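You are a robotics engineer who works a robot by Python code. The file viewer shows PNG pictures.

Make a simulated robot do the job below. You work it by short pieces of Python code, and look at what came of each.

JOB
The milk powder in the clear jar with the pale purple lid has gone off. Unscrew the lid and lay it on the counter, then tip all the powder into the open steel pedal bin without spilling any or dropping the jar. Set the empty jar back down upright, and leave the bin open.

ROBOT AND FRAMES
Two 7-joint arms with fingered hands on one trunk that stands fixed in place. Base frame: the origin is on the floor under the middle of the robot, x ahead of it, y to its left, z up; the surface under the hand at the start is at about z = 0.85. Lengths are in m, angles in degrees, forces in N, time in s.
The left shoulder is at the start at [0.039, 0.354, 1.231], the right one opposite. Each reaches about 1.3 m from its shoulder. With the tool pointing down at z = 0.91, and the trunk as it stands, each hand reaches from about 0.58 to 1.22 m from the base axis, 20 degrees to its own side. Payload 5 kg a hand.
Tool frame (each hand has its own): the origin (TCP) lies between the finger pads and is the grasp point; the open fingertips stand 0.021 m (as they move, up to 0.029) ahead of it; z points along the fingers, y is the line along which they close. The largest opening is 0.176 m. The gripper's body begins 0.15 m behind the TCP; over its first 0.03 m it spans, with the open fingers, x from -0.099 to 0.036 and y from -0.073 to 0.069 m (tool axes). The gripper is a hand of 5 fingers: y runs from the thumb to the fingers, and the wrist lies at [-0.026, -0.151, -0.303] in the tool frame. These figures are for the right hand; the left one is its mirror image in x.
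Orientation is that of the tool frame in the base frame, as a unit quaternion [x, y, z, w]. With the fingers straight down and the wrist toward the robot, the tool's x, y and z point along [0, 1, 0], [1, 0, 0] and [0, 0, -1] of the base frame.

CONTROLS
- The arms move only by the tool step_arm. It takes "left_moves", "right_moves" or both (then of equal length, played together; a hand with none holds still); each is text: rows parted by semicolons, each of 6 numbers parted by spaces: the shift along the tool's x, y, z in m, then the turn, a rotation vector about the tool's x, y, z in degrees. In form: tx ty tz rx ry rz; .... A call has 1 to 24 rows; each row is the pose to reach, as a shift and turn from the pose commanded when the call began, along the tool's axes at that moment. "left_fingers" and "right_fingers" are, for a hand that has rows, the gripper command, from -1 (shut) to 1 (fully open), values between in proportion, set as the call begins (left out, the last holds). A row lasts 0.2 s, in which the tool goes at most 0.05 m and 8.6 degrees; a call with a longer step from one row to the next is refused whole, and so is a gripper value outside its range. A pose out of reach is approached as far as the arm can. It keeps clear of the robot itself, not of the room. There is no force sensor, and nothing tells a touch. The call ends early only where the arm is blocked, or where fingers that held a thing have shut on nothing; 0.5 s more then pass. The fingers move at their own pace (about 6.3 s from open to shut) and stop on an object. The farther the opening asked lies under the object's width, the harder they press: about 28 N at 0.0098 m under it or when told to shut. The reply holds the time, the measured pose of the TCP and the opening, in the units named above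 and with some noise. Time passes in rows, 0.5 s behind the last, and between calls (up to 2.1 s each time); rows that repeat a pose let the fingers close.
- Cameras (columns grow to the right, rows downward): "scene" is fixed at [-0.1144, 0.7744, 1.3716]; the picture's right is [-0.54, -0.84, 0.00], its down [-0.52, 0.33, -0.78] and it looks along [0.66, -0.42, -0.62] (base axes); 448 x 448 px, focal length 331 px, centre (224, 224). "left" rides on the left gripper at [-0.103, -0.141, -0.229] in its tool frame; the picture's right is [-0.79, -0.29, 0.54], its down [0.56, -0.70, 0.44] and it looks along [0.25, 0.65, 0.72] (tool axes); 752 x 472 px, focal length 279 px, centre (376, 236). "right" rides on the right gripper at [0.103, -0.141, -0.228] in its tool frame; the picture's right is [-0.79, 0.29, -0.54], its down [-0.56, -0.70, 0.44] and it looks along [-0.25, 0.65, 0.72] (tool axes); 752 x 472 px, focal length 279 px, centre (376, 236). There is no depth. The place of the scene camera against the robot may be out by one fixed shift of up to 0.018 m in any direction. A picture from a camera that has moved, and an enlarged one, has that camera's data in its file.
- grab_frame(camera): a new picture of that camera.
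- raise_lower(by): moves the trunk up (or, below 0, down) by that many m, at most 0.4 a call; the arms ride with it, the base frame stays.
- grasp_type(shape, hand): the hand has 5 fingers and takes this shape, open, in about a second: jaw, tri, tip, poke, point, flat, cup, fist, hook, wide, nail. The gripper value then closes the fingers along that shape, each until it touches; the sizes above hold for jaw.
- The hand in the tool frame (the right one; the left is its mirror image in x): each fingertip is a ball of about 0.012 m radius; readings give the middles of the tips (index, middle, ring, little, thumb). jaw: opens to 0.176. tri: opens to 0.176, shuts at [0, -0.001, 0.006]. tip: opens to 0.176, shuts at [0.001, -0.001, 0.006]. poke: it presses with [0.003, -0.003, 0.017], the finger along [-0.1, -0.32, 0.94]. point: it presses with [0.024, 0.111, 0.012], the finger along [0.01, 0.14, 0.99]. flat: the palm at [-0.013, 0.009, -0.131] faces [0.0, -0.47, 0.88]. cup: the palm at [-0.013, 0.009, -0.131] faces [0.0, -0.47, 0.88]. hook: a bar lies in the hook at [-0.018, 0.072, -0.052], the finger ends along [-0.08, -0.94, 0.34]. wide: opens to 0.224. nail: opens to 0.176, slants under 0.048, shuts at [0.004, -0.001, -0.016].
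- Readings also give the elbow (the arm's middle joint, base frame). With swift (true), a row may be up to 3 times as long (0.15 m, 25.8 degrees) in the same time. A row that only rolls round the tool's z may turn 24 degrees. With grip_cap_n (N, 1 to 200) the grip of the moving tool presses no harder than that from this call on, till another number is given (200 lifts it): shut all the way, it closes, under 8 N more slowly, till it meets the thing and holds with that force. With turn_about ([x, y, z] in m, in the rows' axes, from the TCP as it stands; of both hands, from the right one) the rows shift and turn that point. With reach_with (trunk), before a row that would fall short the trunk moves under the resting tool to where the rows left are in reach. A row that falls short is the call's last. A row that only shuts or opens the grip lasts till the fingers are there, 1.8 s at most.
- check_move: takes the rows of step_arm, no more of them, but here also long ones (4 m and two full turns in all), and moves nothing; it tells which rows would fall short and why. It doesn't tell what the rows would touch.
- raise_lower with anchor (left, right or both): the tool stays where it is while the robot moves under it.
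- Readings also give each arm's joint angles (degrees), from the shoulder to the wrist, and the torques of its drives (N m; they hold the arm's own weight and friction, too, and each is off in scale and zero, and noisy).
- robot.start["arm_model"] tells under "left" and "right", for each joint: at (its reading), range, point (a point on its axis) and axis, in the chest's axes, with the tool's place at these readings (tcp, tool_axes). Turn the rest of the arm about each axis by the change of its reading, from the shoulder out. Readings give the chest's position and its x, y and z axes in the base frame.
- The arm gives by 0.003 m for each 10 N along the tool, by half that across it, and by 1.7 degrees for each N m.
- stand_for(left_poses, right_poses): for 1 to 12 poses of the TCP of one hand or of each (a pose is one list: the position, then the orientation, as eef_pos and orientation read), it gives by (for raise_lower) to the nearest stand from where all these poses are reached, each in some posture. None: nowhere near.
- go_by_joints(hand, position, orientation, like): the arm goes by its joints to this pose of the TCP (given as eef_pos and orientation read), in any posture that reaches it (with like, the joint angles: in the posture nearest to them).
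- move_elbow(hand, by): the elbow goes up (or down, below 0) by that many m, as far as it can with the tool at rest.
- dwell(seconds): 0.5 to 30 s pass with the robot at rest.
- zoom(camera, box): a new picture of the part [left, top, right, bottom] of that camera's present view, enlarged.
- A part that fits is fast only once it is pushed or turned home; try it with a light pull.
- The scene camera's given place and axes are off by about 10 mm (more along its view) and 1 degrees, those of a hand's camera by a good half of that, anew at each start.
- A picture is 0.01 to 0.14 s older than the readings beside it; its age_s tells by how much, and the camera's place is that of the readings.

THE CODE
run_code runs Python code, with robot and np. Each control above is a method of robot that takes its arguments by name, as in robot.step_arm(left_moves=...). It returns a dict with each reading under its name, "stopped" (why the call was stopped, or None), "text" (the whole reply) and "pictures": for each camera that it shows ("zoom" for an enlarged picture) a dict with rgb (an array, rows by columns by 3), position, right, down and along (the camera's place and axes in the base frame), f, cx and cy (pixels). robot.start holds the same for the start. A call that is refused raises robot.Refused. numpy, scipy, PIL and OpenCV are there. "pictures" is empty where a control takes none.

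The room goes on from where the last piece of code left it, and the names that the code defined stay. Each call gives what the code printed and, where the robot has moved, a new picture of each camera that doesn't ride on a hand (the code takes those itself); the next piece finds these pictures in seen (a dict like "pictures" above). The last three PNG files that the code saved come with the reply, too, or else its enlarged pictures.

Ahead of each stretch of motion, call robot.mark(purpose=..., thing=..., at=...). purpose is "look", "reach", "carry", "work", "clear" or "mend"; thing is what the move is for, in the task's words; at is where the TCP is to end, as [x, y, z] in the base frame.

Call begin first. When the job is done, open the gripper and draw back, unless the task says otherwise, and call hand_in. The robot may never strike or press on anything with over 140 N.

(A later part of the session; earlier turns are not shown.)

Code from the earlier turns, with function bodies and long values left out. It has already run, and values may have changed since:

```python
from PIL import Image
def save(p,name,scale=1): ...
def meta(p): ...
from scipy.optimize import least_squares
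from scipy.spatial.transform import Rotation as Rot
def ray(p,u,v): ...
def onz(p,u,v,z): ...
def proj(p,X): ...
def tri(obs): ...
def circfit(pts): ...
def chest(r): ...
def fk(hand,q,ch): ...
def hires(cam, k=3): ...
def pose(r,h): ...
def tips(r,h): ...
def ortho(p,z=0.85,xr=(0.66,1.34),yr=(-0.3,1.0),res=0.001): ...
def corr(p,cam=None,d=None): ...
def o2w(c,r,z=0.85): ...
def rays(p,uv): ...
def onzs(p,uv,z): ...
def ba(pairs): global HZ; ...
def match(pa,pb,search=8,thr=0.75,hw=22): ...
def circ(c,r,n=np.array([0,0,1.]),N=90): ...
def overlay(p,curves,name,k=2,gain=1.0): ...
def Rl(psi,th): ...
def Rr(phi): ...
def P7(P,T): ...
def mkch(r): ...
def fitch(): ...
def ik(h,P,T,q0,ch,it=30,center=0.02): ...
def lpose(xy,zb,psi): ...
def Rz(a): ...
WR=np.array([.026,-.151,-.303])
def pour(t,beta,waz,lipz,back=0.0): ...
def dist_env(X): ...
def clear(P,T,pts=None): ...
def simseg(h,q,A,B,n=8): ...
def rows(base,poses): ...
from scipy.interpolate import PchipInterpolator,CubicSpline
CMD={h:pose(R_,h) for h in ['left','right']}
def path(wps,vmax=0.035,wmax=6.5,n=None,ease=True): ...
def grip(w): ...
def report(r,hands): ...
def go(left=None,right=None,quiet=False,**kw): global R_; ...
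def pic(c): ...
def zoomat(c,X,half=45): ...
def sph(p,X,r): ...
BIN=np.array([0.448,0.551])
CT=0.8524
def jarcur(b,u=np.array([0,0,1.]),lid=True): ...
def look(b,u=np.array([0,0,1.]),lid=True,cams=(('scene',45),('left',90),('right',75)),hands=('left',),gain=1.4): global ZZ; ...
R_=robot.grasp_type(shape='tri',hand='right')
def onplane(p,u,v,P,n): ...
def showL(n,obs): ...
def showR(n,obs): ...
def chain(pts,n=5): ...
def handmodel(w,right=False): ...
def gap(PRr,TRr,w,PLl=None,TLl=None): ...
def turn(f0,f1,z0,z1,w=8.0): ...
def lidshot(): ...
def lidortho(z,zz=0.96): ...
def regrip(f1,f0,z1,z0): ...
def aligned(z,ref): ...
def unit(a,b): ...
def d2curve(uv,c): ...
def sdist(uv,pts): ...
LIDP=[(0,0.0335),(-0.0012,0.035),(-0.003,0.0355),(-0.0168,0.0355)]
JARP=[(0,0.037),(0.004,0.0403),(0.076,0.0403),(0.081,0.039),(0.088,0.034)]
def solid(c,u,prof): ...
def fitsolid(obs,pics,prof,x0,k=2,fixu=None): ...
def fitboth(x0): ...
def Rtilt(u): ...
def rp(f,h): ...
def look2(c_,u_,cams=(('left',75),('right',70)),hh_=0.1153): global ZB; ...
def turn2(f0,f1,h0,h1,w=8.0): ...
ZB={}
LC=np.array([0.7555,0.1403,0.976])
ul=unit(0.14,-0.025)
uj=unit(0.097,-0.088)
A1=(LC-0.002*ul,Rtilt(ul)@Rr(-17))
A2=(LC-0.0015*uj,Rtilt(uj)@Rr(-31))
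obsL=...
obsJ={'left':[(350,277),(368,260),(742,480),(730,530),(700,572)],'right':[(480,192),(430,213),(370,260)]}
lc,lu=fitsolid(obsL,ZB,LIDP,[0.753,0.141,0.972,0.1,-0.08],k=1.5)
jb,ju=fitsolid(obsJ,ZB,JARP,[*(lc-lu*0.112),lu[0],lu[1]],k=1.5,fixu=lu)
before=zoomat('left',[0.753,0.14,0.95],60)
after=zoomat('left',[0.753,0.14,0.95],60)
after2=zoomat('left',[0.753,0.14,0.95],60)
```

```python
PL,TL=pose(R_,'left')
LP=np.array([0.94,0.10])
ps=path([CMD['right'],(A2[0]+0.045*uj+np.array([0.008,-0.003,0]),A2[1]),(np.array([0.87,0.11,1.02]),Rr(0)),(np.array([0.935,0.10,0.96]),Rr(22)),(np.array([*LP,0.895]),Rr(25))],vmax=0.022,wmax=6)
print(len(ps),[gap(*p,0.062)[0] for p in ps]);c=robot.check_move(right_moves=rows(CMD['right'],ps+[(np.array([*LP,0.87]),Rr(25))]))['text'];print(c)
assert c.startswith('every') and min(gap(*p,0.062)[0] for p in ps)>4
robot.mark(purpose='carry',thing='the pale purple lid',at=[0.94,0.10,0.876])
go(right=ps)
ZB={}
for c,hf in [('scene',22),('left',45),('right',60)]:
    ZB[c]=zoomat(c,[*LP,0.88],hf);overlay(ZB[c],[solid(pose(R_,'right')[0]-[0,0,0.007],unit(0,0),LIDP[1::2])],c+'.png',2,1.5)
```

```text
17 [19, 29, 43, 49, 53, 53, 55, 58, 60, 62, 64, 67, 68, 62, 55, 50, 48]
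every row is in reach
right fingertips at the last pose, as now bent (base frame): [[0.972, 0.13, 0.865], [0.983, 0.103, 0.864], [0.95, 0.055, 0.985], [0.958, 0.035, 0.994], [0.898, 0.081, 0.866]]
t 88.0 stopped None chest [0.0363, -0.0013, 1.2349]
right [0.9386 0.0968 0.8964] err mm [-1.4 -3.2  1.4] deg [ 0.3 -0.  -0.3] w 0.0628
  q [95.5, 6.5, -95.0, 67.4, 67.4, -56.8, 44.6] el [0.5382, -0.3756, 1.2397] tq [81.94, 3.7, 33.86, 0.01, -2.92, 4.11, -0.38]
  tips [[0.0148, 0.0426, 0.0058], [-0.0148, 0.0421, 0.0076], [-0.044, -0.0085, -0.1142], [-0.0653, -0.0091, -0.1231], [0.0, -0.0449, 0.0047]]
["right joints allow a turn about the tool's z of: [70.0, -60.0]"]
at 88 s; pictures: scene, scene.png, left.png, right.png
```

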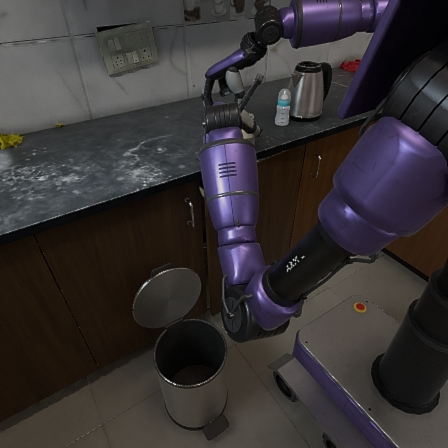

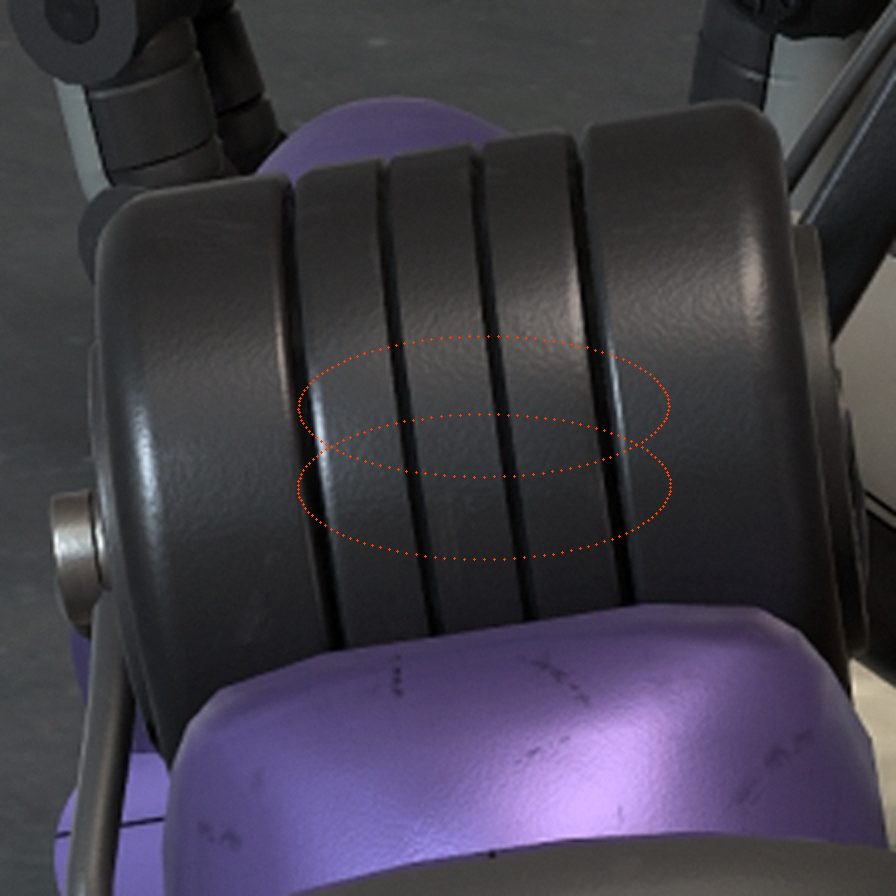

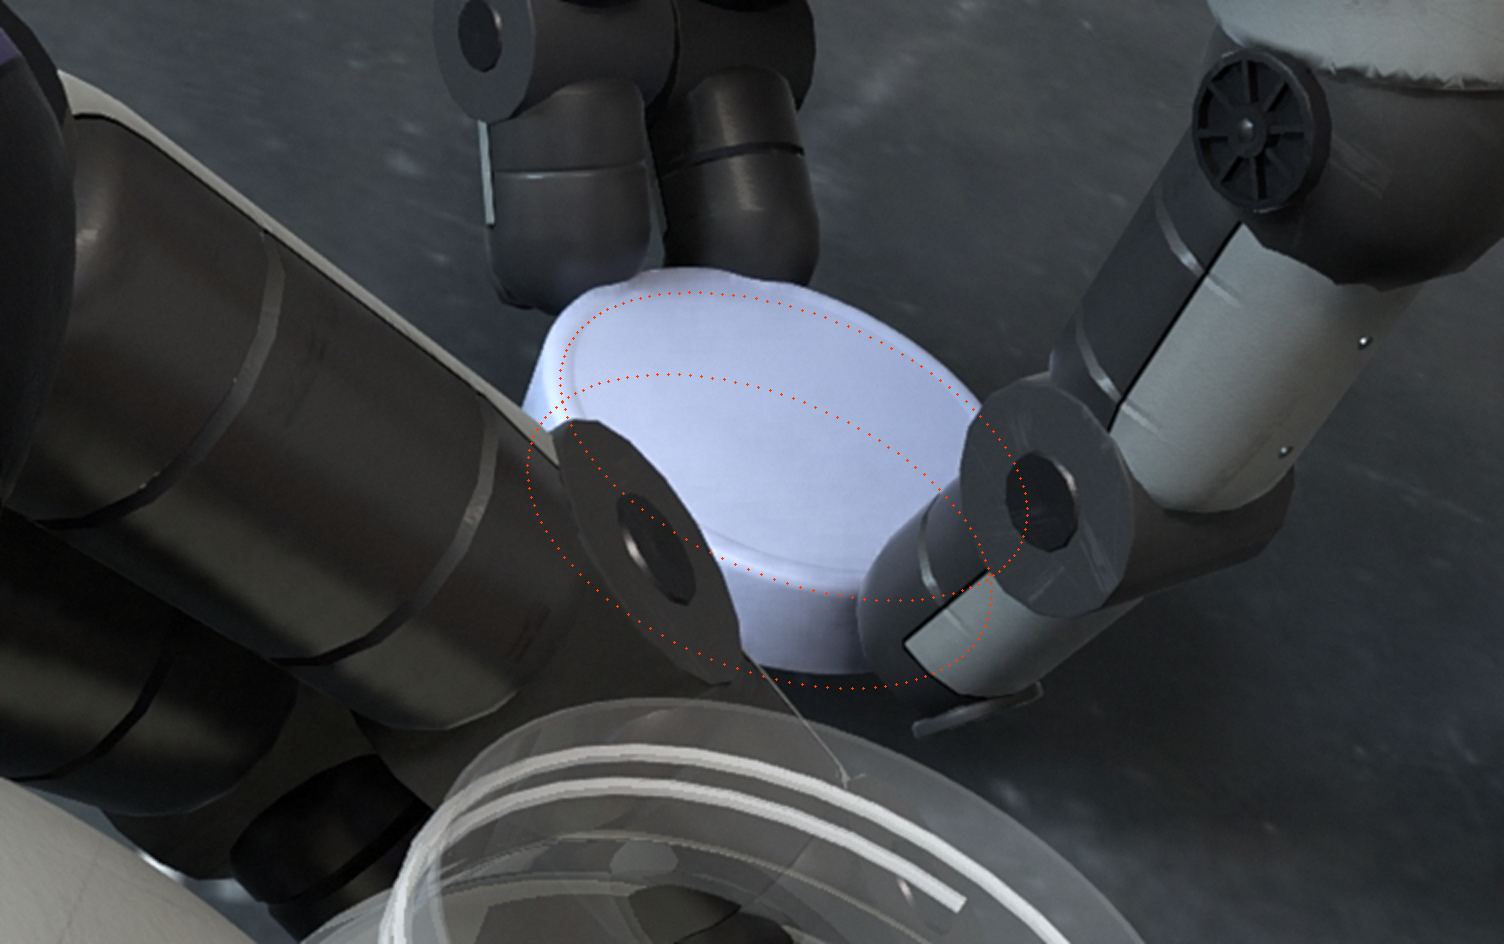

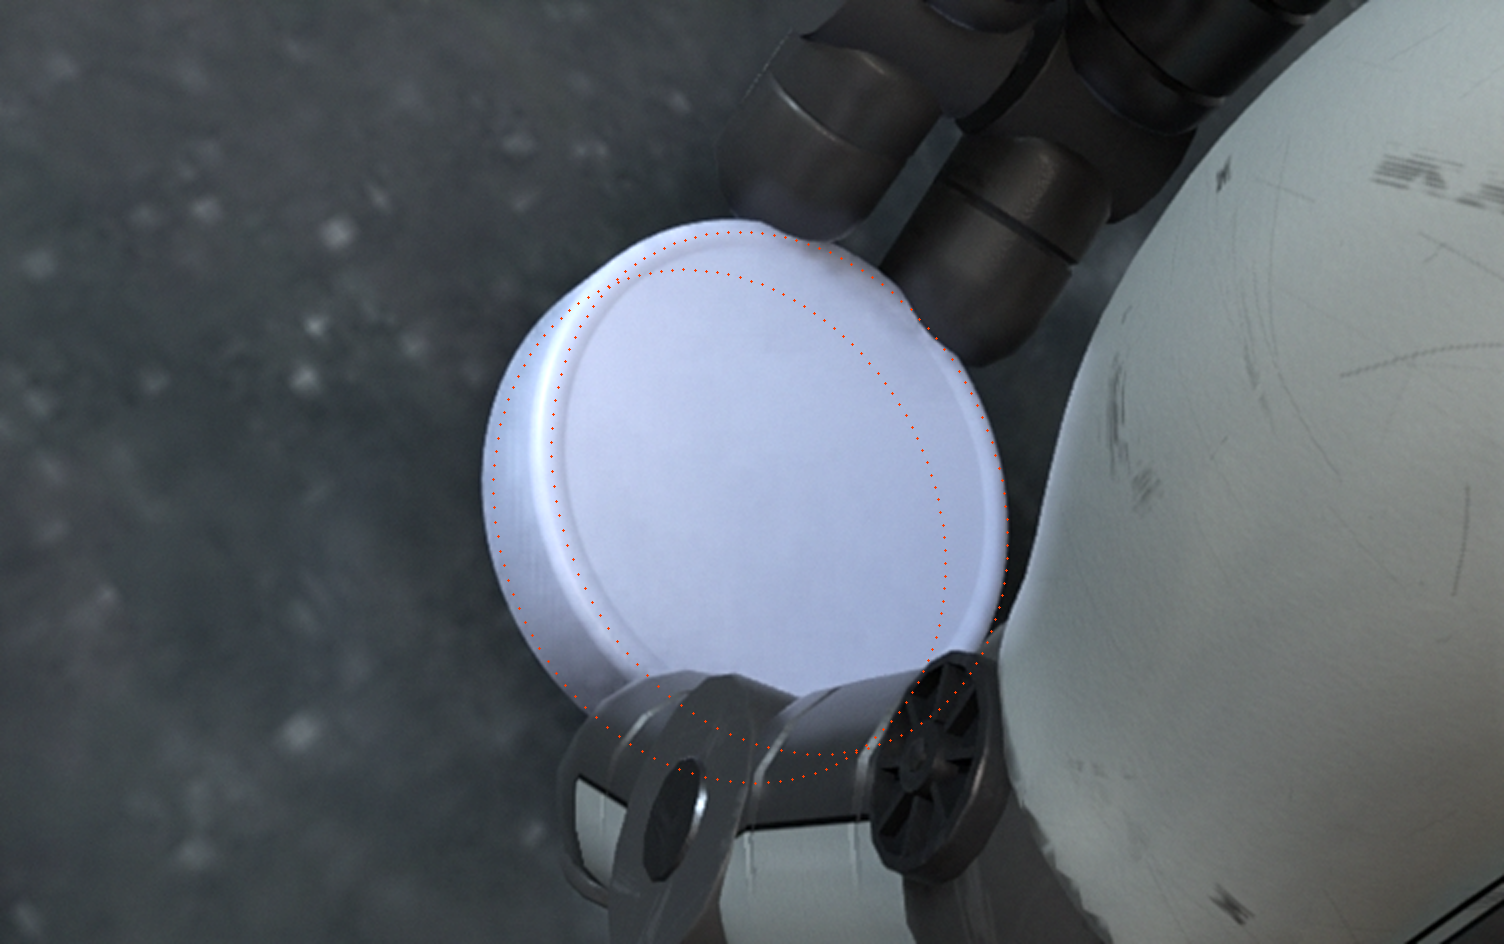

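```python
go(right=[(np.array([*LP,z]),Rr(25)) for z in (0.888,0.880,0.875,0.872)])
robot.mark(purpose='clear',thing='the pale purple lid',at=[0.76,-0.03,1.14])
go(right=[CMD['right']]*2,right_fingers=grip(0.10))
assert R_['right_width']>0.074
ps=path([CMD['right'],(np.array([0.938,0.098,0.94]),Rr(25)),(np.array([0.89,0.06,1.08]),Rr(32)),(np.array([0.76,-0.03,1.14]),Rr(45))],vmax=0.035)
print([gap(*p,0.11)[0] for p in ps]);c=robot.check_move(right_moves=rows(CMD['right'],ps))['text'];print(c);assert c.startswith('every')
go(right=ps,right_fingers=grip(0.11));report(R_,['left'])
ZB={}
for c,hf in [('scene',25),('left',80),('right',50)]:
    ZB[c]=zoomat(c,[0.75,0.145,0.92],hf);overlay(ZB[c],[],c+'.png',2,1.6)
```

```text
t 89.3 stopped None chest [0.0363, -0.0013, 1.2349]
right [0.939  0.0969 0.8752] err mm [-1.  -3.1  3.2] deg [ 0.1  0.1 -0.5] w 0.0622
  q [94.0, 6.2, -95.2, 66.8, 66.1, -55.9, 44.8] el [0.5347, -0.3719, 1.2297] tq [81.21, 3.24, 31.37, -1.3, -2.37, 3.77, -0.25]
  tips [[0.0152, 0.0432, 0.0069], [-0.0148, 0.0421, 0.0076], [-0.044, -0.0085, -0.1142], [-0.0653, -0.0091, -0.1231], [0.0, -0.0449, 0.0047]]
["right joints allow a turn about the tool's z of: [70.0, -60.0]"]
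t 91.1 stopped None chest [0.0363, -0.0012, 1.2349]
right [0.9391 0.0981 0.8734] err mm [-0.9 -1.9  1.4] deg [ 0.2  0.  -0.5] w 0.0984
  q [94.0, 6.2, -95.2, 66.9, 66.0, -55.9, 44.9] el [0.5347, -0.3719, 1.2297] tq [82.23, 1.95, 33.64, -1.79, -2.55, 4.1, -0.37]
  tips [[0.0156, 0.0611, 0.0069], [-0.0151, 0.0614, 0.0073], [-0.0428, -0.0111, -0.0968], [-0.0634, -0.0147, -0.1092], [0.0, -0.0644, 0.0049]]
["right joints allow a turn about the tool's z of: [70.0, -60.0]"]
[36, 43, 54, 67, 87, 110, 137, 156, 162, 170, 180, 191, 200, 204]
every row is in reach
right fingertips at the last pose, as now bent (base frame): [[0.79, 0.022, 1.133], [0.812, 0.002, 1.133], [0.779, -0.071, 1.237], [0.792, -0.086, 1.249], [0.712, -0.076, 1.135]]
t 94.4 stopped None chest [0.0365, 0.0003, 1.2319]
right [ 0.7578 -0.032   1.1407] err mm [-2.2 -2.   0.7] deg [ 0.1 -0.6 -0.2] w 0.1078
  q [108.4, 30.2, -82.3, 99.9, 86.5, -68.7, 28.7] el [0.4752, -0.5721, 1.3465] tq [67.62, 4.36, 34.86, -6.91, -2.05, 4.71, -0.15]
  tips [[0.0149, 0.0666, 0.0074], [-0.0147, 0.0672, 0.0066], [-0.0428, -0.0111, -0.0968], [-0.0632, -0.0153, -0.1082], [-0.0006, -0.0687, 0.0051]]
["right joints allow a turn about the tool's z of: [150.0, -110.0]"]
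t 94.4 stopped None chest [0.0365, 0.0003, 1.2319]
left [0.7567 0.107  0.8968] err mm [ 1.7 -0.4 -0.7] deg [-0.1  0.1  0.3] w 0.0473
  q [20.5, 16.1, -12.8, 121.1, 36.1, -68.8, 57.5] el [0.2079, 0.4844, 0.7778] tq [36.84, 0.82, 9.29, 35.25, -0.47, 5.67, -0.4]
  tips [[-0.0134, 0.0267, 0.005], [0.0145, 0.0344, 0.0065], [0.0439, -0.0054, -0.1143], [0.0659, -0.01, -0.1227], [-0.0071, -0.0353, 0.0038]]
["right joints allow a turn about the tool's z of: [150.0, -110.0]"]
at 94 s; pictures: scene, scene.png, left.png, right.png
```

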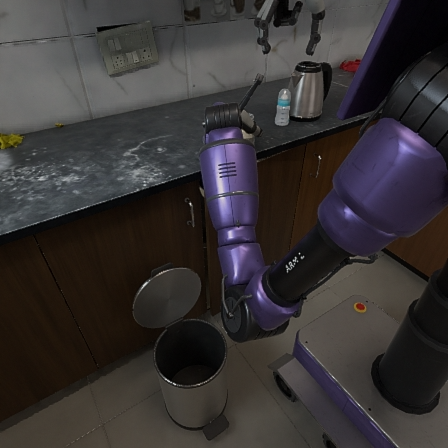

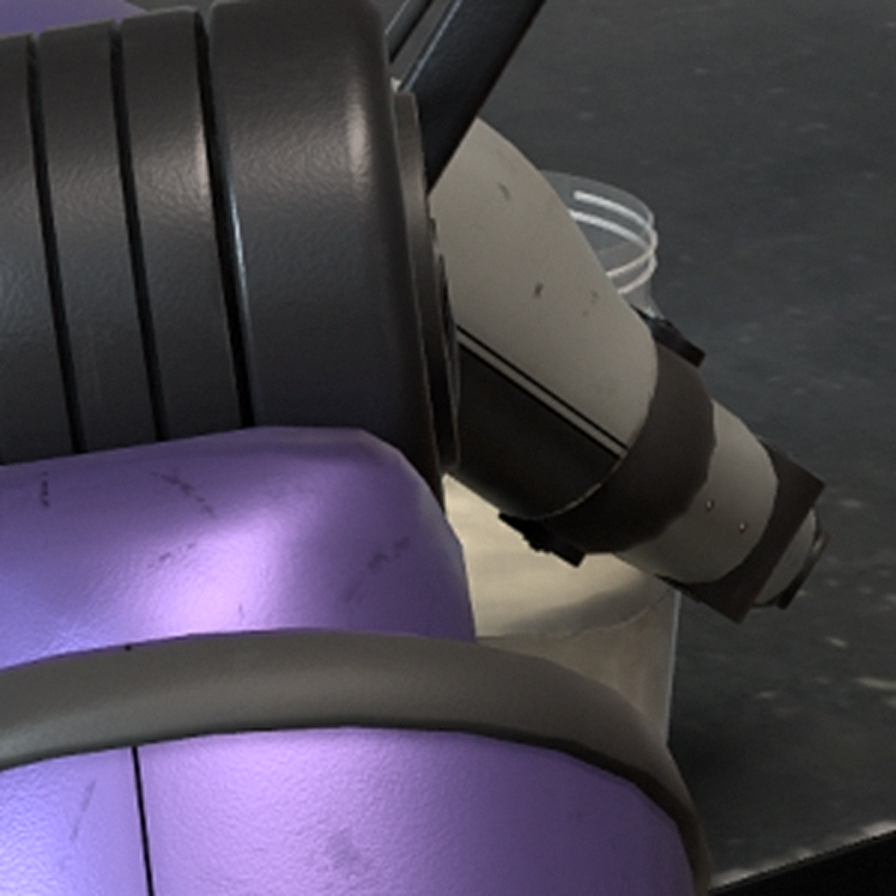

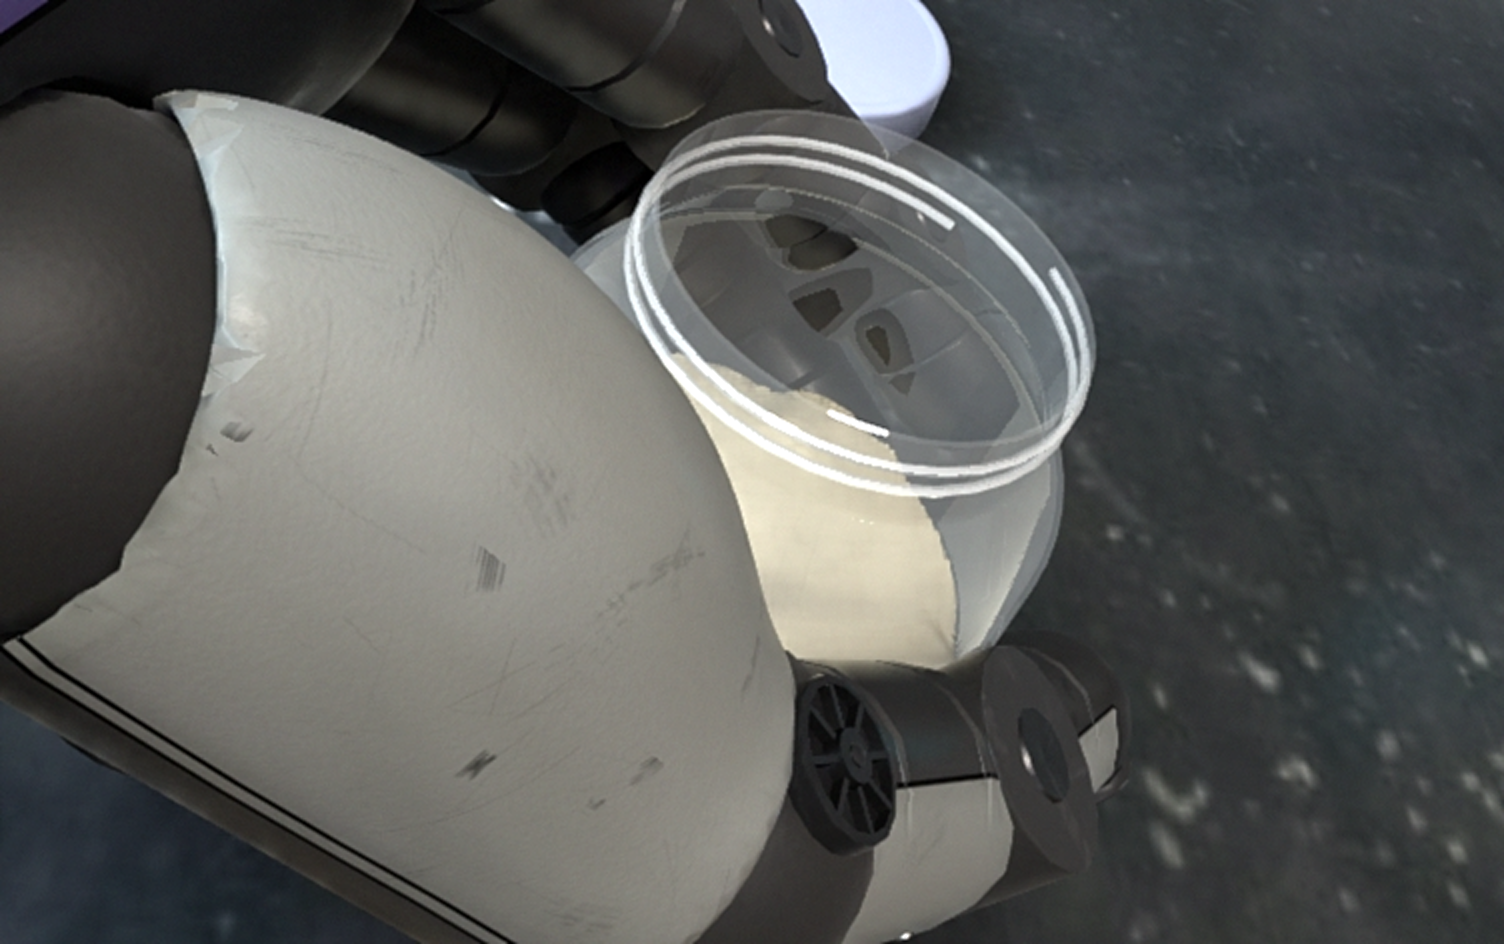

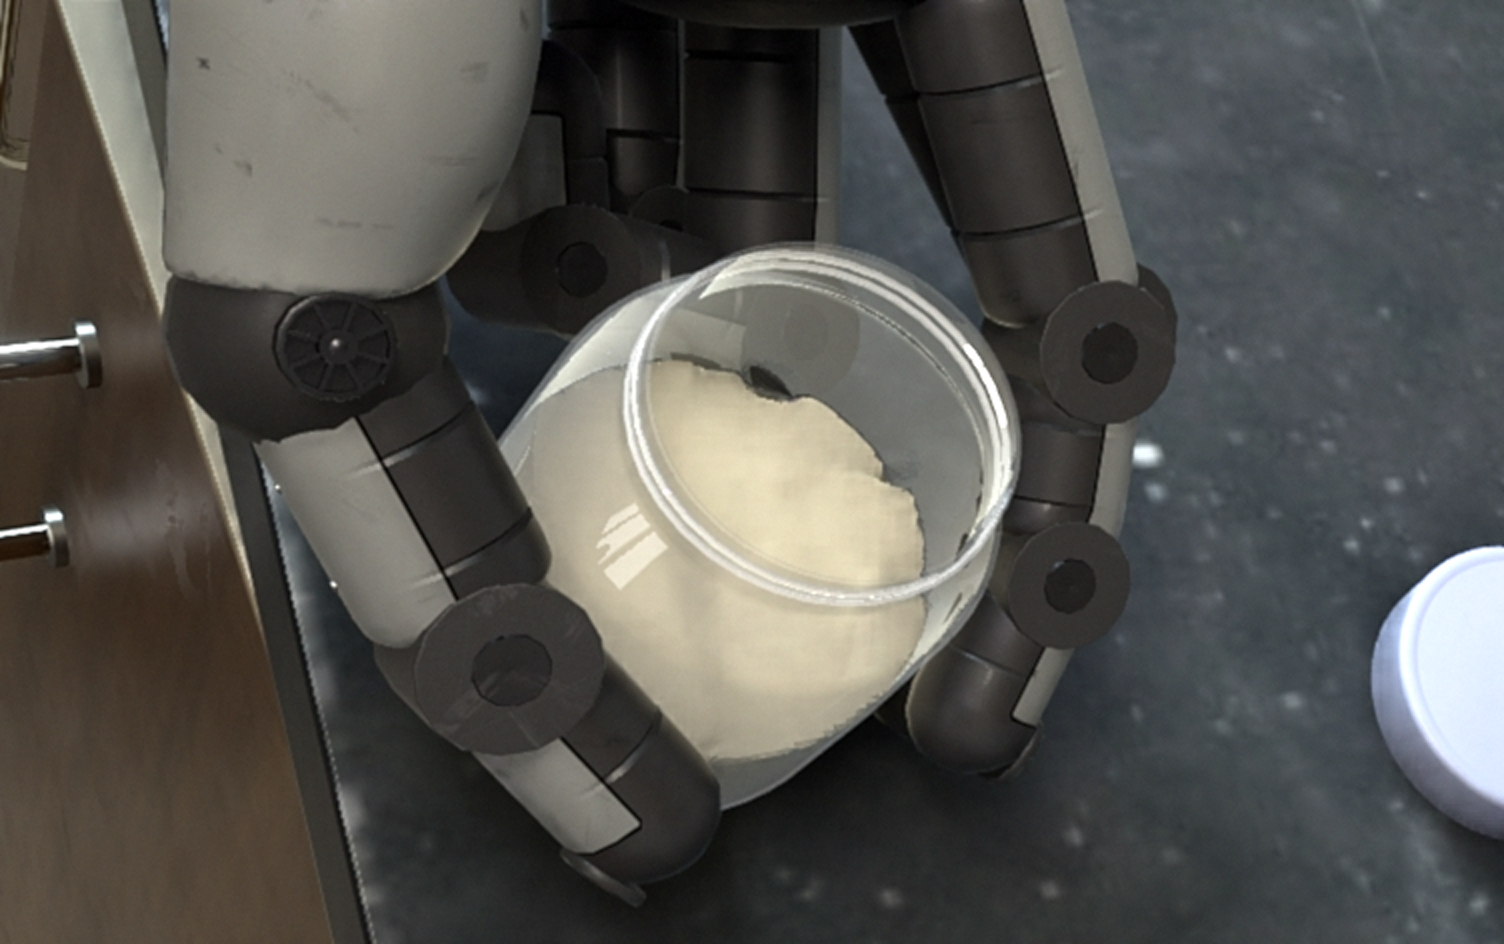

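```python
rim={'left':[(700,126),(780,109),(880,126),(980,178),(1060,255),(1095,345),(1060,412),(970,442),(860,424),(730,340),(665,245)],'right':[(800,241),(880,262),(960,320),(1010,395),(1020,455),(980,545),(900,585),(790,567),(700,495),(648,390)],'scene':[(560,174),(610,186),(653,215)]}
obsJ={'left':[(575,252),(610,225),(1064,500),(1050,560),(1000,636)],'right':[(505,428),(560,355),(610,305),(660,282),(985,585),(940,650),(850,735),(790,779),(735,806)],'scene':[(679,605),(669,725)]}
def res(x):
    u=unit(*x[3:5]);b=solid(x[:3],u,JARP);c_=circ(x[:3]+u*x[5],x[6],u,150)
    return np.concatenate([sdist(np.array(o)/2,proj(corr(ZB[c]),c_)) for c,o in rim.items()]+[sdist(np.array(o)/2,proj(corr(ZB[c]),b)) for c,o in obsJ.items()])
r=least_squares(res,[*jb,0.06,-0.09,0.105,0.032],jac=lambda x:np.stack([(res(x+e)-res(x-e))/(2*np.abs(e).sum()) for e in np.diag([2e-4]*3+[3e-3]*2+[2e-4]*2)],1))
print(r.x.round(4),np.abs(r.fun).max());jb=r.x[:3];ju=unit(*r.x[3:5]);JH=r.x[5]
PL,TL=pose(R_,'left');JB=TL.T@(jb-PL);JUP=TL.T@ju;print(JB,JUP,'low',solid(jb,ju,JARP)[:,2].min())
# tool orientation with the jar upright and heading 0
f_=np.array([0,0,1.])-JUP*JUP[2];f_/=np.linalg.norm(f_);T0=np.stack([f_,np.cross(JUP,f_),JUP],0)
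def lpose(xy,zb,psi):
    T=Rz(psi)@T0;return np.array([*xy,zb])-T@JB,T
HS=np.vstack([handmodel(0.047),[[.03,0,-.16,.07],[.03,-.05,-.2,.06],[.026,-.151,-.303,.08],[-.108,-.146,-.235,.03]]])
X=(HS[:,:3]-JB)@T0.T;print('hand lowest over jar base',(X[:,2]-HS[:,3]).min(),HS[(X[:,2]-HS[:,3]).argmin()])
w=T0@(WR-JB);print('wrist in jar frame',w,np.degrees(np.arctan2(w[1],w[0])))
ch=mkch(R_)
q=np.array(R_['left_joint angles']);A=CMD['left']
CAR=[lpose((0.735,0.165),CT+0.045,-78),lpose((0.55,0.38),CT+0.04,-68),lpose((0.45,0.51),0.72,-62)]
for B in CAR:
    q,e,pts=simseg('left',q,A,B);A=B;print(B[0].round(3),q.round(),round(e,4),'elbow',pts[3].round(2),'wrist',pts[5].round(2),clear(*B,pts))
qb,Ab=q,A
for beta in [-15,0,50,65]:
  for waz in [140,160,175]:
    q,A=qb,Ab;print('beta',beta,'waz',waz);ps=[]
    for t,lz in [(0,.56),(25,.51),(50,.46),(70,.43),(90,.41),(110,.4),(130,.39),(150,.4),(165,.41)]:
        P,T,az=pour(t,beta,waz,lz);q,e,pts=simseg('left',q,A,(P,T),3);A=(P,T);ps.append(A)
        if t in(50,90,130,165):print('  ',t,round(az),q.round(),round(e,3),'el',pts[3].round(2),'wr',pts[5].round(2),clear(P,T,pts))
    print('   ',robot.check_move(left_moves=rows(CMD['left'],CAR+ps))['text'].split('\n')[0][:150])
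```

```text
[ 0.7459  0.1448  0.8597  0.0688 -0.0647  0.1036  0.0317] 8.978021859957988
[ 0.05279656 -0.00376507 -0.01081563] [-0.85941717  0.05359204 -0.50845848] low 0.856251666076054
hand lowest over jar base -0.00253675784161745 [ 0.077  0.026 -0.079  0.018]
wrist in jar frame [-0.24265679 -0.14861725  0.16370243] -148.51425285420308
[0.743 0.13  0.937] [ 19.  22. -12. 125.  41. -63.  61.] 0.0 elbow [0.2  0.54 0.79] wrist [0.54 0.37 1.06] [0.364 0.322 0.042 0.425]
[0.564 0.347 0.932] [-20.  35.  23. 143.  58. -52.  58.] 0.0 elbow [-0.08  0.65  0.85] wrist [0.32 0.55 1.06] [0.54  0.304 0.095 0.543]
[0.467 0.478 0.76 ] [-39.  20.  33. 129.  86. -41.  14.] 0.0 elbow [-0.24  0.55  0.88] wrist [0.21 0.65 0.88] [0.372 0.165 0.151 0.43 ]
beta -15 waz 140
   50 -116 [-20.  25.  21.  92.  80. -50. -59.] 0.0 el [-0.11  0.58  0.81] wr [0.31 0.73 0.67] [0.054 0.009 0.117 0.289]
   90 -160 [ -17.   24.   18.   87.   93.  -57. -127.] 0.0 el [-0.08  0.57  0.8 ] wr [0.32 0.72 0.64] [0.046 0.014 0.126 0.246]
   130 -178 [ -14.    6.   35.   77.   96.  -86. -172.] 0.112 el [-0.08  0.43  0.76] wr [0.22 0.7  0.53] [0.07  0.042 0.152 0.21 ]
   165 -180 [   2.   -5.   67.   83.   90. -115. -172.] 0.189 el [0.04 0.35 0.73] wr [0.21 0.75 0.59] [0.036 0.081 0.189 0.206]
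    every row is in reach
beta -15 waz 160
   50 -96 [-28.  21.  19. 100.  65. -33. -35.] 0.0 el [-0.16  0.55  0.82] wr [0.25 0.67 0.67] [0.054 0.028 0.136 0.289]
   90 -140 [ -26.   28.   11.   95.   95.  -30. -115.] 0.0 el [-0.14  0.59  0.84] wr [0.27 0.67 0.64] [0.046 0.021 0.132 0.262]
   130 -158 [ -17.   -5.   41.   85.   94.  -72. -172.] 0.1 el [-0.11  0.34  0.76] wr [0.17 0.63 0.53] [0.07  0.044 0.154 0.213]
   165 -160 [  -4.  -23.   70.   90.   86. -104. -172.] 0.263 el [-0.    0.19  0.76] wr [0.13 0.58 0.54] [0.036 0.077 0.187 0.185]
    every row is in reach
beta -15 waz 175
   50 -81 [-29.  13.  21. 105.  41. -28. -11.] 0.0 el [-0.19  0.48  0.81] wr [0.23 0.62 0.67] [0.054 0.05  0.157 0.284]
   90 -125 [-30.  37.  -2. 100.  36.  -3. -40.] 0.0 el [-0.14  0.66  0.88] wr [0.24 0.62 0.64] [0.046 0.021 0.128 0.268]
   130 -143 [-29.  33.  -9.  85.  15.  33. -62.] 0.0 el [-0.15  0.62  0.86] wr [0.17 0.6  0.53] [0.07  0.041 0.152 0.201]
   165 -145 [-21.  22.  -7.  64.   4.  68. -85.] 0.0 el [-0.11  0.54  0.8 ] wr [0.14 0.58 0.41] [0.036 0.069 0.179 0.161]
    every row is in reach
beta 0 waz 140
   50 -100 [-23.  31.  15.  98.  63. -48. -33.] 0.0 el [-0.11  0.62  0.84] wr [0.33 0.71 0.71] [0.054 0.019 0.128 0.289]
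   90 -170 [ -18.   41.   -0.   94.   86.  -44. -117.] 0.0 el [-0.06  0.68  0.87] wr [0.36 0.69 0.68] [0.049 0.016 0.127 0.228]
   130 169 [ -23.   13.   25.   85.   96.  -73. -172.] 0.15 el [-0.14  0.48  0.79] wr [0.21 0.69 0.57] [0.065 0.042 0.152 0.202]
   165 166 [   1.   -5.   67.   85.   88. -115. -172.] 0.198 el [0.04 0.35 0.73] wr [0.21 0.76 0.61] [0.037 0.081 0.189 0.209]
    every row is in reach
beta 0 waz 160
   50 -80 [-27.  23.  18. 105.  44. -42.  -8.] 0.0 el [-0.16  0.56  0.83] wr [0.28 0.65 0.71] [0.054 0.041 0.15  0.287]
   90 -150 [-20.  56. -18. 100.  63. -13. -69.] 0.0 el [-0.04  0.76  0.95] wr [0.32 0.65 0.68] [0.049 0.016 0.127 0.247]
   130 -171 [-11.  60. -48.  86.  45.  39. -84.] 0.0 el [0.   0.77 0.96] wr [0.21 0.66 0.56] [0.065 0.042 0.152 0.206]
   165 -174 [ -9.  43. -46.  59.  29.  78. -95.] 0.0 el [-0.01  0.68  0.86] wr [0.15 0.67 0.42] [0.037 0.078 0.188 0.19 ]
    every row is in reach
beta 0 waz 175
   50 -65 [-27.  11.  22. 110.  27. -45.   5.] 0.0 el [-0.17  0.47  0.8 ] wr [0.26 0.61 0.71] [0.054 0.064 0.173 0.275]
   90 -135 [-26.  44.  -7. 104.  30. -20. -38.] 0.0 el [-0.1  0.7  0.9] wr [0.3  0.61 0.68] [0.049 0.016 0.126 0.263]
   130 -156 [-31.  33.  -6.  91.   6.  21. -62.] 0.0 el [-0.16  0.62  0.87] wr [0.19 0.6  0.56] [0.065 0.04  0.151 0.196]
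   165 -159 [-23.  20.  -1.  66.  -3.  65. -84.] 0.0 el [-0.13  0.52  0.8 ] wr [0.13 0.59 0.42] [0.037 0.071 0.181 0.164]
    every row is in reach
beta 50 waz 140
   50 11 [-25.  15.  20. 111.  33. -68.  60.] 0.0 el [-0.16  0.5   0.8 ] wr [0.29 0.61 0.73] [0.054 0.123 0.234 0.201]
   90 96 [ -8.  -5.  35. 105.  27. -93. 129.] 0.0 el [-0.03  0.34  0.74] wr [0.35 0.6  0.71] [0.033 0.051 0.161 0.175]
   130 117 [ -7.   1.  46.  82.  71. -92. 131.] 0.0 el [-0.03  0.39  0.74] wr [0.26 0.72 0.58] [0.041 0.052 0.161 0.176]
   165 120 [  -2.   14.   39.   44.  107. -105.  116.] 0.0 el [0.03 0.5  0.75] wr [0.22 0.77 0.43] [0.025 0.077 0.183 0.211]
    every row is in reach
beta 50 waz 160
   50 31 [-21.  -3.  27. 115.  17. -71.  67.] 0.0 el [-0.14  0.35  0.77] wr [0.28 0.55 0.73] [0.054 0.119 0.229 0.187]
   90 116 [ -3. -16.  43. 107.  18. -89. 137.] 0.0 el [0.01 0.24 0.75] wr [0.34 0.56 0.71] [0.033 0.033 0.144 0.173]
   130 137 [ -7. -12.  54.  91.  67. -82. 136.] 0.0 el [-0.03  0.28  0.74] wr [0.21 0.65 0.58] [0.041 0.052 0.161 0.178]
   165 140 [ -7.   0.  51.  60. 108. -94. 118.] 0.0 el [-0.02  0.38  0.74] wr [0.16 0.68 0.43] [0.025 0.072 0.182 0.198]
    every row is in reach
beta 50 waz 175
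   50 46 [-17. -15.  31. 116.   5. -71.  74.] 0.0 el [-0.1   0.25  0.77] wr [0.28 0.51 0.73] [0.054 0.112 0.223 0.177]
   90 131 [ -1. -22.  46. 109.  13. -83. 147.] 0.0 el [0.03 0.19 0.76] wr [0.34 0.54 0.71] [0.033 0.027 0.137 0.172]
   130 152 [ -9. -19.  54.  95.  68. -68. 140.] 0.0 el [-0.04  0.22  0.76] wr [0.19 0.58 0.58] [0.041 0.045 0.155 0.17 ]
   165 155 [ -9.  -8.  52.  67. 114. -82. 115.] 0.0 el [-0.05  0.31  0.74] wr [0.13 0.6  0.43] [0.025 0.07  0.18  0.17 ]
    every row is in reach
beta 65 waz 140
   50 30 [-27.  14.  21. 108.  44. -61.  63.] 0.0 el [-0.17  0.49  0.81] wr [0.26 0.62 0.7 ] [0.054 0.116 0.23  0.188]
   90 83 [-17.   4.  30. 102.  46. -79. 113.] 0.0 el [-0.1   0.41  0.76] wr [0.3  0.63 0.68] [0.035 0.071 0.18  0.172]
   130 104 [-12.   7.  37.  78.  84. -84. 117.] 0.0 el [-0.06  0.44  0.75] wr [0.24 0.73 0.56] [0.026 0.06  0.168 0.177]
   165 106 [  -1.   17.   33.   41.  113. -104.  110.] 0.0 el [0.03 0.52 0.76] wr [0.22 0.77 0.42] [0.018 0.075 0.181 0.211]
    every row is in reach
beta 65 waz 160
   50 50 [-23.  -5.  29. 113.  27. -63.  72.] 0.0 el [-0.15  0.33  0.78] wr [0.25 0.55 0.7 ] [0.054 0.102 0.216 0.176]
   90 103 [-14. -10.  36. 106.  35. -75. 123.] 0.0 el [-0.08  0.29  0.75] wr [0.28 0.57 0.68] [0.035 0.048 0.157 0.168]
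   130 124 [-14.  -5.  44.  87.  81. -72. 123.] 0.0 el [-0.08  0.33  0.75] wr [0.2  0.65 0.56] [0.026 0.053 0.168 0.177]
   165 126 [ -8.   3.  45.  57. 115. -91. 112.] 0.0 el [-0.03  0.41  0.74] wr [0.16 0.68 0.42] [0.018 0.069 0.178 0.199]
    every row is in reach
beta 65 waz 175
   50 65 [-19. -17.  33. 115.  14. -61.  79.] 0.0 el [-0.11  0.23  0.78] wr [0.25 0.5  0.7 ] [0.054 0.092 0.206 0.177]
   90 118 [-13. -16.  37. 108.  28. -68. 134.] 0.0 el [-0.07  0.24  0.76] wr [0.28 0.53 0.68] [0.035 0.036 0.145 0.16 ]
   130 139 [-18. -11.  41.  92.  83. -56. 126.] 0.0 el [-0.11  0.28  0.76] wr [0.18 0.58 0.56] [0.026 0.047 0.159 0.159]
   165 141 [-11.  -5.  45.  65. 121. -79. 108.] 0.0 el [-0.06  0.34  0.74] wr [0.14 0.6  0.42] [0.018 0.067 0.177 0.171]
    every row is in reach
at 94 s; pictures: scene
```

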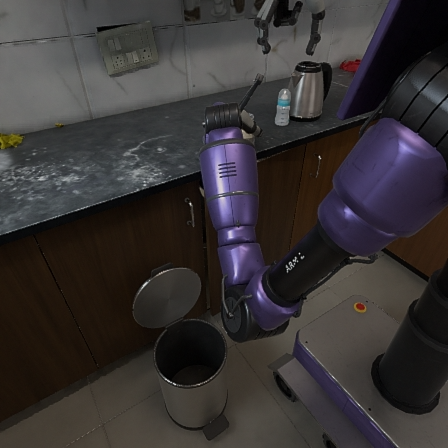

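```python
BETA=55
faz=PchipInterpolator([0,50,85,120,170],[0,45,93,110,116]);flz=PchipInterpolator([0,25,50,70,90,110,130,150,170],[.58,.52,.46,.425,.405,.392,.388,.395,.415])
def pour2(t):
    b=np.radians(BETA);dirv=np.array([np.cos(b),np.sin(b),0])
    Y=Rz(float(faz(t))-BETA);T=Y@Rot.from_rotvec(np.cross([0,0,1],dirv)*np.radians(t)).as_matrix()@T0
    lip=JB+JUP*JH+T0.T@dirv*0.031
    return np.array([*BIN,float(flz(t))])-Y@dirv*0.02-T@lip,T
CAR=[lpose((0.74,0.155),CT+0.04,-79),lpose((0.64,0.27),CT+0.055,-73),lpose((0.52,0.41),CT+0.01,-66),lpose((0.44,0.52),0.68,-60),pour2(0)]
ps1=path([CMD['left']]+CAR,vmax=0.032,wmax=5)
ps1=path([CMD['left']]+CAR+[pour2(15),pour2(30)],vmax=0.036,wmax=7);print(len(ps1))
q=np.array(R_['left_joint angles'])
for i,p in enumerate(ps1+[pour2(t) for t in range(40,171,10)]):
    q,e,pts=ik('left',*p,q,ch)
    print(i,(p[0]+p[1]@JB).round(2),'tilt %.0f'%np.degrees(np.arccos((p[1]@JUP)[2])),q.round(),round(e,3),clear(*p,pts))
print(robot.check_move(left_moves=rows(CMD['left'],ps1[2::3]+[pour2(t) for t in range(40,171,10)]))['text'])
```

```text
31
0 [0.74 0.15 0.87] tilt 4 [ 20.  17. -13. 122.  38. -68.  58.] 0.0 [0.352 0.311 0.016 0.398]
1 [0.74 0.15 0.89] tilt 1 [ 20.  18. -11. 123.  41. -65.  57.] 0.0 [0.354 0.315 0.036 0.403]
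2 [0.72 0.18 0.9 ] tilt 3 [ 15.  21.  -8. 126.  45. -61.  56.] 0.0 [0.361 0.329 0.041 0.411]
3 [0.7 0.2 0.9] tilt 3 [ 12.  23.  -5. 129.  46. -61.  57.] 0.0 [0.372 0.348 0.045 0.422]
4 [0.67 0.23 0.91] tilt 2 [  9.  25.  -2. 133.  46. -62.  59.] 0.0 [0.387 0.361 0.049 0.435]
5 [0.65 0.26 0.91] tilt 1 [  6.  27.   1. 136.  46. -63.  61.] 0.0 [0.405 0.35  0.055 0.451]
6 [0.63 0.29 0.91] tilt 1 [  2.  29.   5. 139.  47. -63.  62.] 0.0 [0.427 0.339 0.058 0.466]
7 [0.6  0.31 0.9 ] tilt 1 [ -4.  31.  10. 141.  49. -62.  62.] 0.0 [0.456 0.326 0.066 0.481]
8 [0.58 0.34 0.9 ] tilt 1 [-10.  32.  15. 143.  52. -59.  60.] 0.0 [0.49  0.313 0.076 0.494]
9 [0.56 0.36 0.89] tilt 1 [-16.  32.  20. 144.  55. -56.  57.] 0.0 [0.518 0.3   0.085 0.505]
10 [0.54 0.39 0.87] tilt 0 [-22.  31.  25. 144.  59. -53.  53.] 0.0 [0.522 0.288 0.09  0.514]
11 [0.52 0.42 0.86] tilt 0 [-27.  29.  29. 143.  64. -50.  48.] 0.0 [0.507 0.276 0.098 0.519]
12 [0.5  0.44 0.84] tilt 0 [-32.  27.  31. 141.  68. -47.  42.] 0.0 [0.488 0.259 0.105 0.52 ]
13 [0.49 0.46 0.81] tilt 1 [-34.  25.  33. 139.  71. -46.  36.] 0.0 [0.462 0.235 0.115 0.506]
14 [0.47 0.48 0.78] tilt 1 [-36.  22.  34. 137.  74. -45.  30.] 0.0 [0.434 0.211 0.127 0.482]
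15 [0.46 0.49 0.76] tilt 1 [-37.  20.  34. 134.  78. -44.  24.] 0.0 [0.405 0.188 0.138 0.458]
16 [0.45 0.51 0.72] tilt 1 [-38.  18.  34. 130.  81. -43.  17.] 0.0 [0.375 0.166 0.149 0.433]
17 [0.44 0.52 0.69] tilt 0 [-38.  16.  34. 127.  85. -43.  10.] 0.0 [0.344 0.147 0.159 0.407]
18 [0.44 0.53 0.66] tilt 1 [-37.  13.  34. 122.  90. -43.   1.] 0.0 [0.312 0.128 0.168 0.381]
19 [0.43 0.53 0.62] tilt 2 [-36.  11.  34. 118.  94. -45.  -7.] 0.0 [0.276 0.114 0.176 0.354]
20 [0.42 0.54 0.59] tilt 3 [-34.   8.  34. 113.  98. -46. -15.] 0.0 [0.241 0.102 0.183 0.329]
21 [0.42 0.54 0.56] tilt 4 [-32.   7.  35. 108. 100. -48. -22.] 0.0 [0.205 0.097 0.19  0.306]
22 [0.41 0.55 0.52] tilt 4 [-31.   5.  35. 103. 102. -50. -26.] 0.0 [0.17  0.099 0.197 0.284]
23 [0.4  0.55 0.49] tilt 2 [-30.   4.  35. 100. 101. -49. -28.] 0.0 [0.135 0.105 0.206 0.262]
24 [0.39 0.55 0.47] tilt 4 [-32.   3.  33. 102.  94. -43. -20.] 0.0 [0.116 0.113 0.217 0.247]
25 [0.38 0.54 0.46] tilt 9 [-34.   4.  30. 106.  83. -38.  -6.] 0.0 [0.108 0.119 0.224 0.237]
26 [0.37 0.54 0.45] tilt 15 [-35.   3.  29. 109.  69. -36.   9.] 0.0 [0.103 0.121 0.227 0.229]
27 [0.37 0.53 0.45] tilt 20 [-34.   0.  29. 112.  56. -39.  22.] 0.0 [0.097 0.122 0.23  0.22 ]
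28 [0.36 0.52 0.44] tilt 25 [-32.  -3.  30. 114.  45. -43.  33.] 0.0 [0.088 0.124 0.233 0.211]
29 [0.36 0.51 0.44] tilt 28 [-31.  -5.  30. 115.  39. -46.  39.] 0.0 [0.081 0.125 0.235 0.205]
30 [0.36 0.51 0.43] tilt 30 [-31.  -5.  29. 115.  36. -47.  43.] 0.0 [0.078 0.126 0.236 0.202]
31 [0.36 0.49 0.42] tilt 40 [-26.  -9.  30. 117.  22. -58.  58.] 0.0 [0.059 0.127 0.239 0.181]
32 [0.36 0.47 0.42] tilt 50 [-22. -11.  29. 116.  14. -68.  72.] 0.0 [0.042 0.124 0.238 0.164]
33 [0.38 0.44 0.42] tilt 60 [-17. -12.  30. 115.  10. -77.  87.] 0.0 [0.033 0.117 0.218 0.155]
34 [0.41 0.43 0.42] tilt 70 [-12. -13.  32. 112.  10. -84. 102.] 0.0 [0.028 0.086 0.197 0.155]
35 [0.44 0.42 0.43] tilt 80 [ -8. -14.  36. 109.  16. -88. 114.] 0.0 [0.022 0.061 0.172 0.151]
36 [0.46 0.43 0.44] tilt 90 [ -6. -12.  40. 106.  25. -90. 120.] 0.0 [0.018 0.049 0.159 0.157]
37 [0.47 0.44 0.45] tilt 100 [ -5. -10.  44. 101.  35. -92. 124.] 0.0 [0.017 0.043 0.153 0.157]
38 [0.48 0.45 0.46] tilt 110 [ -5.  -8.  47.  96.  45. -93. 126.] 0.0 [0.02  0.041 0.151 0.155]
39 [0.48 0.46 0.47] tilt 120 [ -5.  -5.  49.  90.  56. -94. 126.] 0.0 [0.026 0.043 0.152 0.157]
40 [0.48 0.48 0.48] tilt 130 [ -4.  -2.  50.  82.  67. -95. 125.] 0.0 [0.034 0.047 0.155 0.161]
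41 [0.47 0.49 0.49] tilt 140 [ -4.   1.  50.  73.  77. -97. 123.] 0.0 [0.031 0.052 0.16  0.168]
42 [0.47 0.51 0.5 ] tilt 150 [  -3.    4.   50.   64.   86. -100.  120.] 0.0 [0.027 0.058 0.166 0.177]
43 [0.46 0.53 0.51] tilt 160 [  -1.    8.   49.   52.   95. -104.  117.] 0.0 [0.023 0.065 0.172 0.189]
44 [0.45 0.54 0.52] tilt 170 [   2.   12.   47.   39.  102. -110.  114.] 0.0 [0.02  0.071 0.178 0.204]
every row is in reach
left fingertips at the last pose, as now bent (base frame): [[0.49, 0.517, 0.464], [0.478, 0.506, 0.489], [0.363, 0.566, 0.472], [0.346, 0.569, 0.488], [0.494, 0.576, 0.482]]
at 94 s; pictures: scene
```

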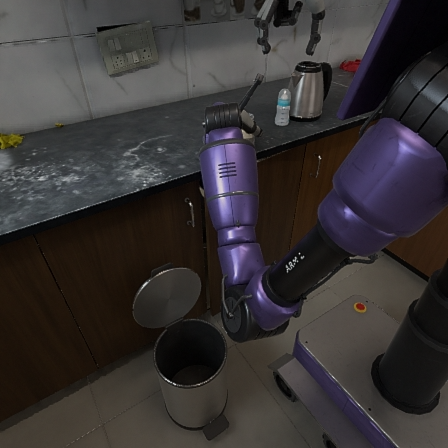

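```python
CAR=[lpose((0.74,0.16),CT+0.04,-79),lpose((0.66,0.30),CT+0.055,-73),lpose((0.55,0.45),CT+0.005,-66),lpose((0.45,0.53),0.68,-60),pour2(0)]
ps1=path([CMD['left']]+CAR,vmax=0.036,wmax=7,n=24)
print(max(np.linalg.norm(a[0]-b[0]) for a,b in zip(ps1,ps1[1:])),np.min([clear(*p) for p in ps1[2:]],0))
c=robot.check_move(left_moves=rows(CMD['left'],ps1))['text'];print(c);assert c.startswith('every')
robot.mark(purpose='carry',thing='the jar of milk powder, to the pedal bin',at=ps1[-1][0].round(3).tolist())
go(left=ps1)
def jarnow():
    P,T=pose(R_,'left');return P+T@JB,T@JUP
def lookbin(ov=True):
    b,u=jarnow();print('jar base',b.round(3),'mouth',(b+u*JH).round(3),'tilt %.1f'%np.degrees(np.arccos(u[2])))
    cu=[circ([*BIN,0.348],0.12),circ(b+u*JH,0.032,u),circ(b+u*0.004,0.04,u)] if ov else []
    overlay(zoomat('scene',[*BIN,0.42],70),cu,'scene.png',2,1.8)
    overlay(pic('left'),cu,'left.png',2,1.4)
    overlay(zoomat('right',[*BIN,0.42],55),cu,'right.png',1.5,1.5)
lookbin()
```

```text
0.037668913672869335 [0.125 0.1   0.041 0.254]
every row is in reach
left fingertips at the last pose, as now bent (base frame): [[0.445, 0.524, 0.527], [0.445, 0.539, 0.502], [0.345, 0.615, 0.536], [0.332, 0.629, 0.523], [0.392, 0.493, 0.519]]
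t 99.7 stopped None chest [0.0369, 0.0004, 1.2317]
left [0.4163 0.5187 0.5173] err mm [-1.9 -2.9  0.8] deg [ 0.1 -0.   0.3] w 0.0473
  q [-35.7, 11.4, 26.6, 100.8, 109.3, -36.5, -29.3] el [-0.2464, 0.4702, 0.8375] tq [-2.83, 25.49, 9.87, 36.44, 2.01, -1.58, -0.38]
  tips [[-0.0134, 0.0267, 0.005], [0.0145, 0.0344, 0.0065], [0.0439, -0.0054, -0.1143], [0.0659, -0.01, -0.1227], [-0.0071, -0.0353, 0.0038]]
["left joints allow a turn about the tool's z of: [160.0, -10.0]"]
jar base [0.395 0.548 0.477] mouth [0.395 0.548 0.581] tilt 0.1
at 100 s; pictures: scene, scene.png, left.png, right.png
```

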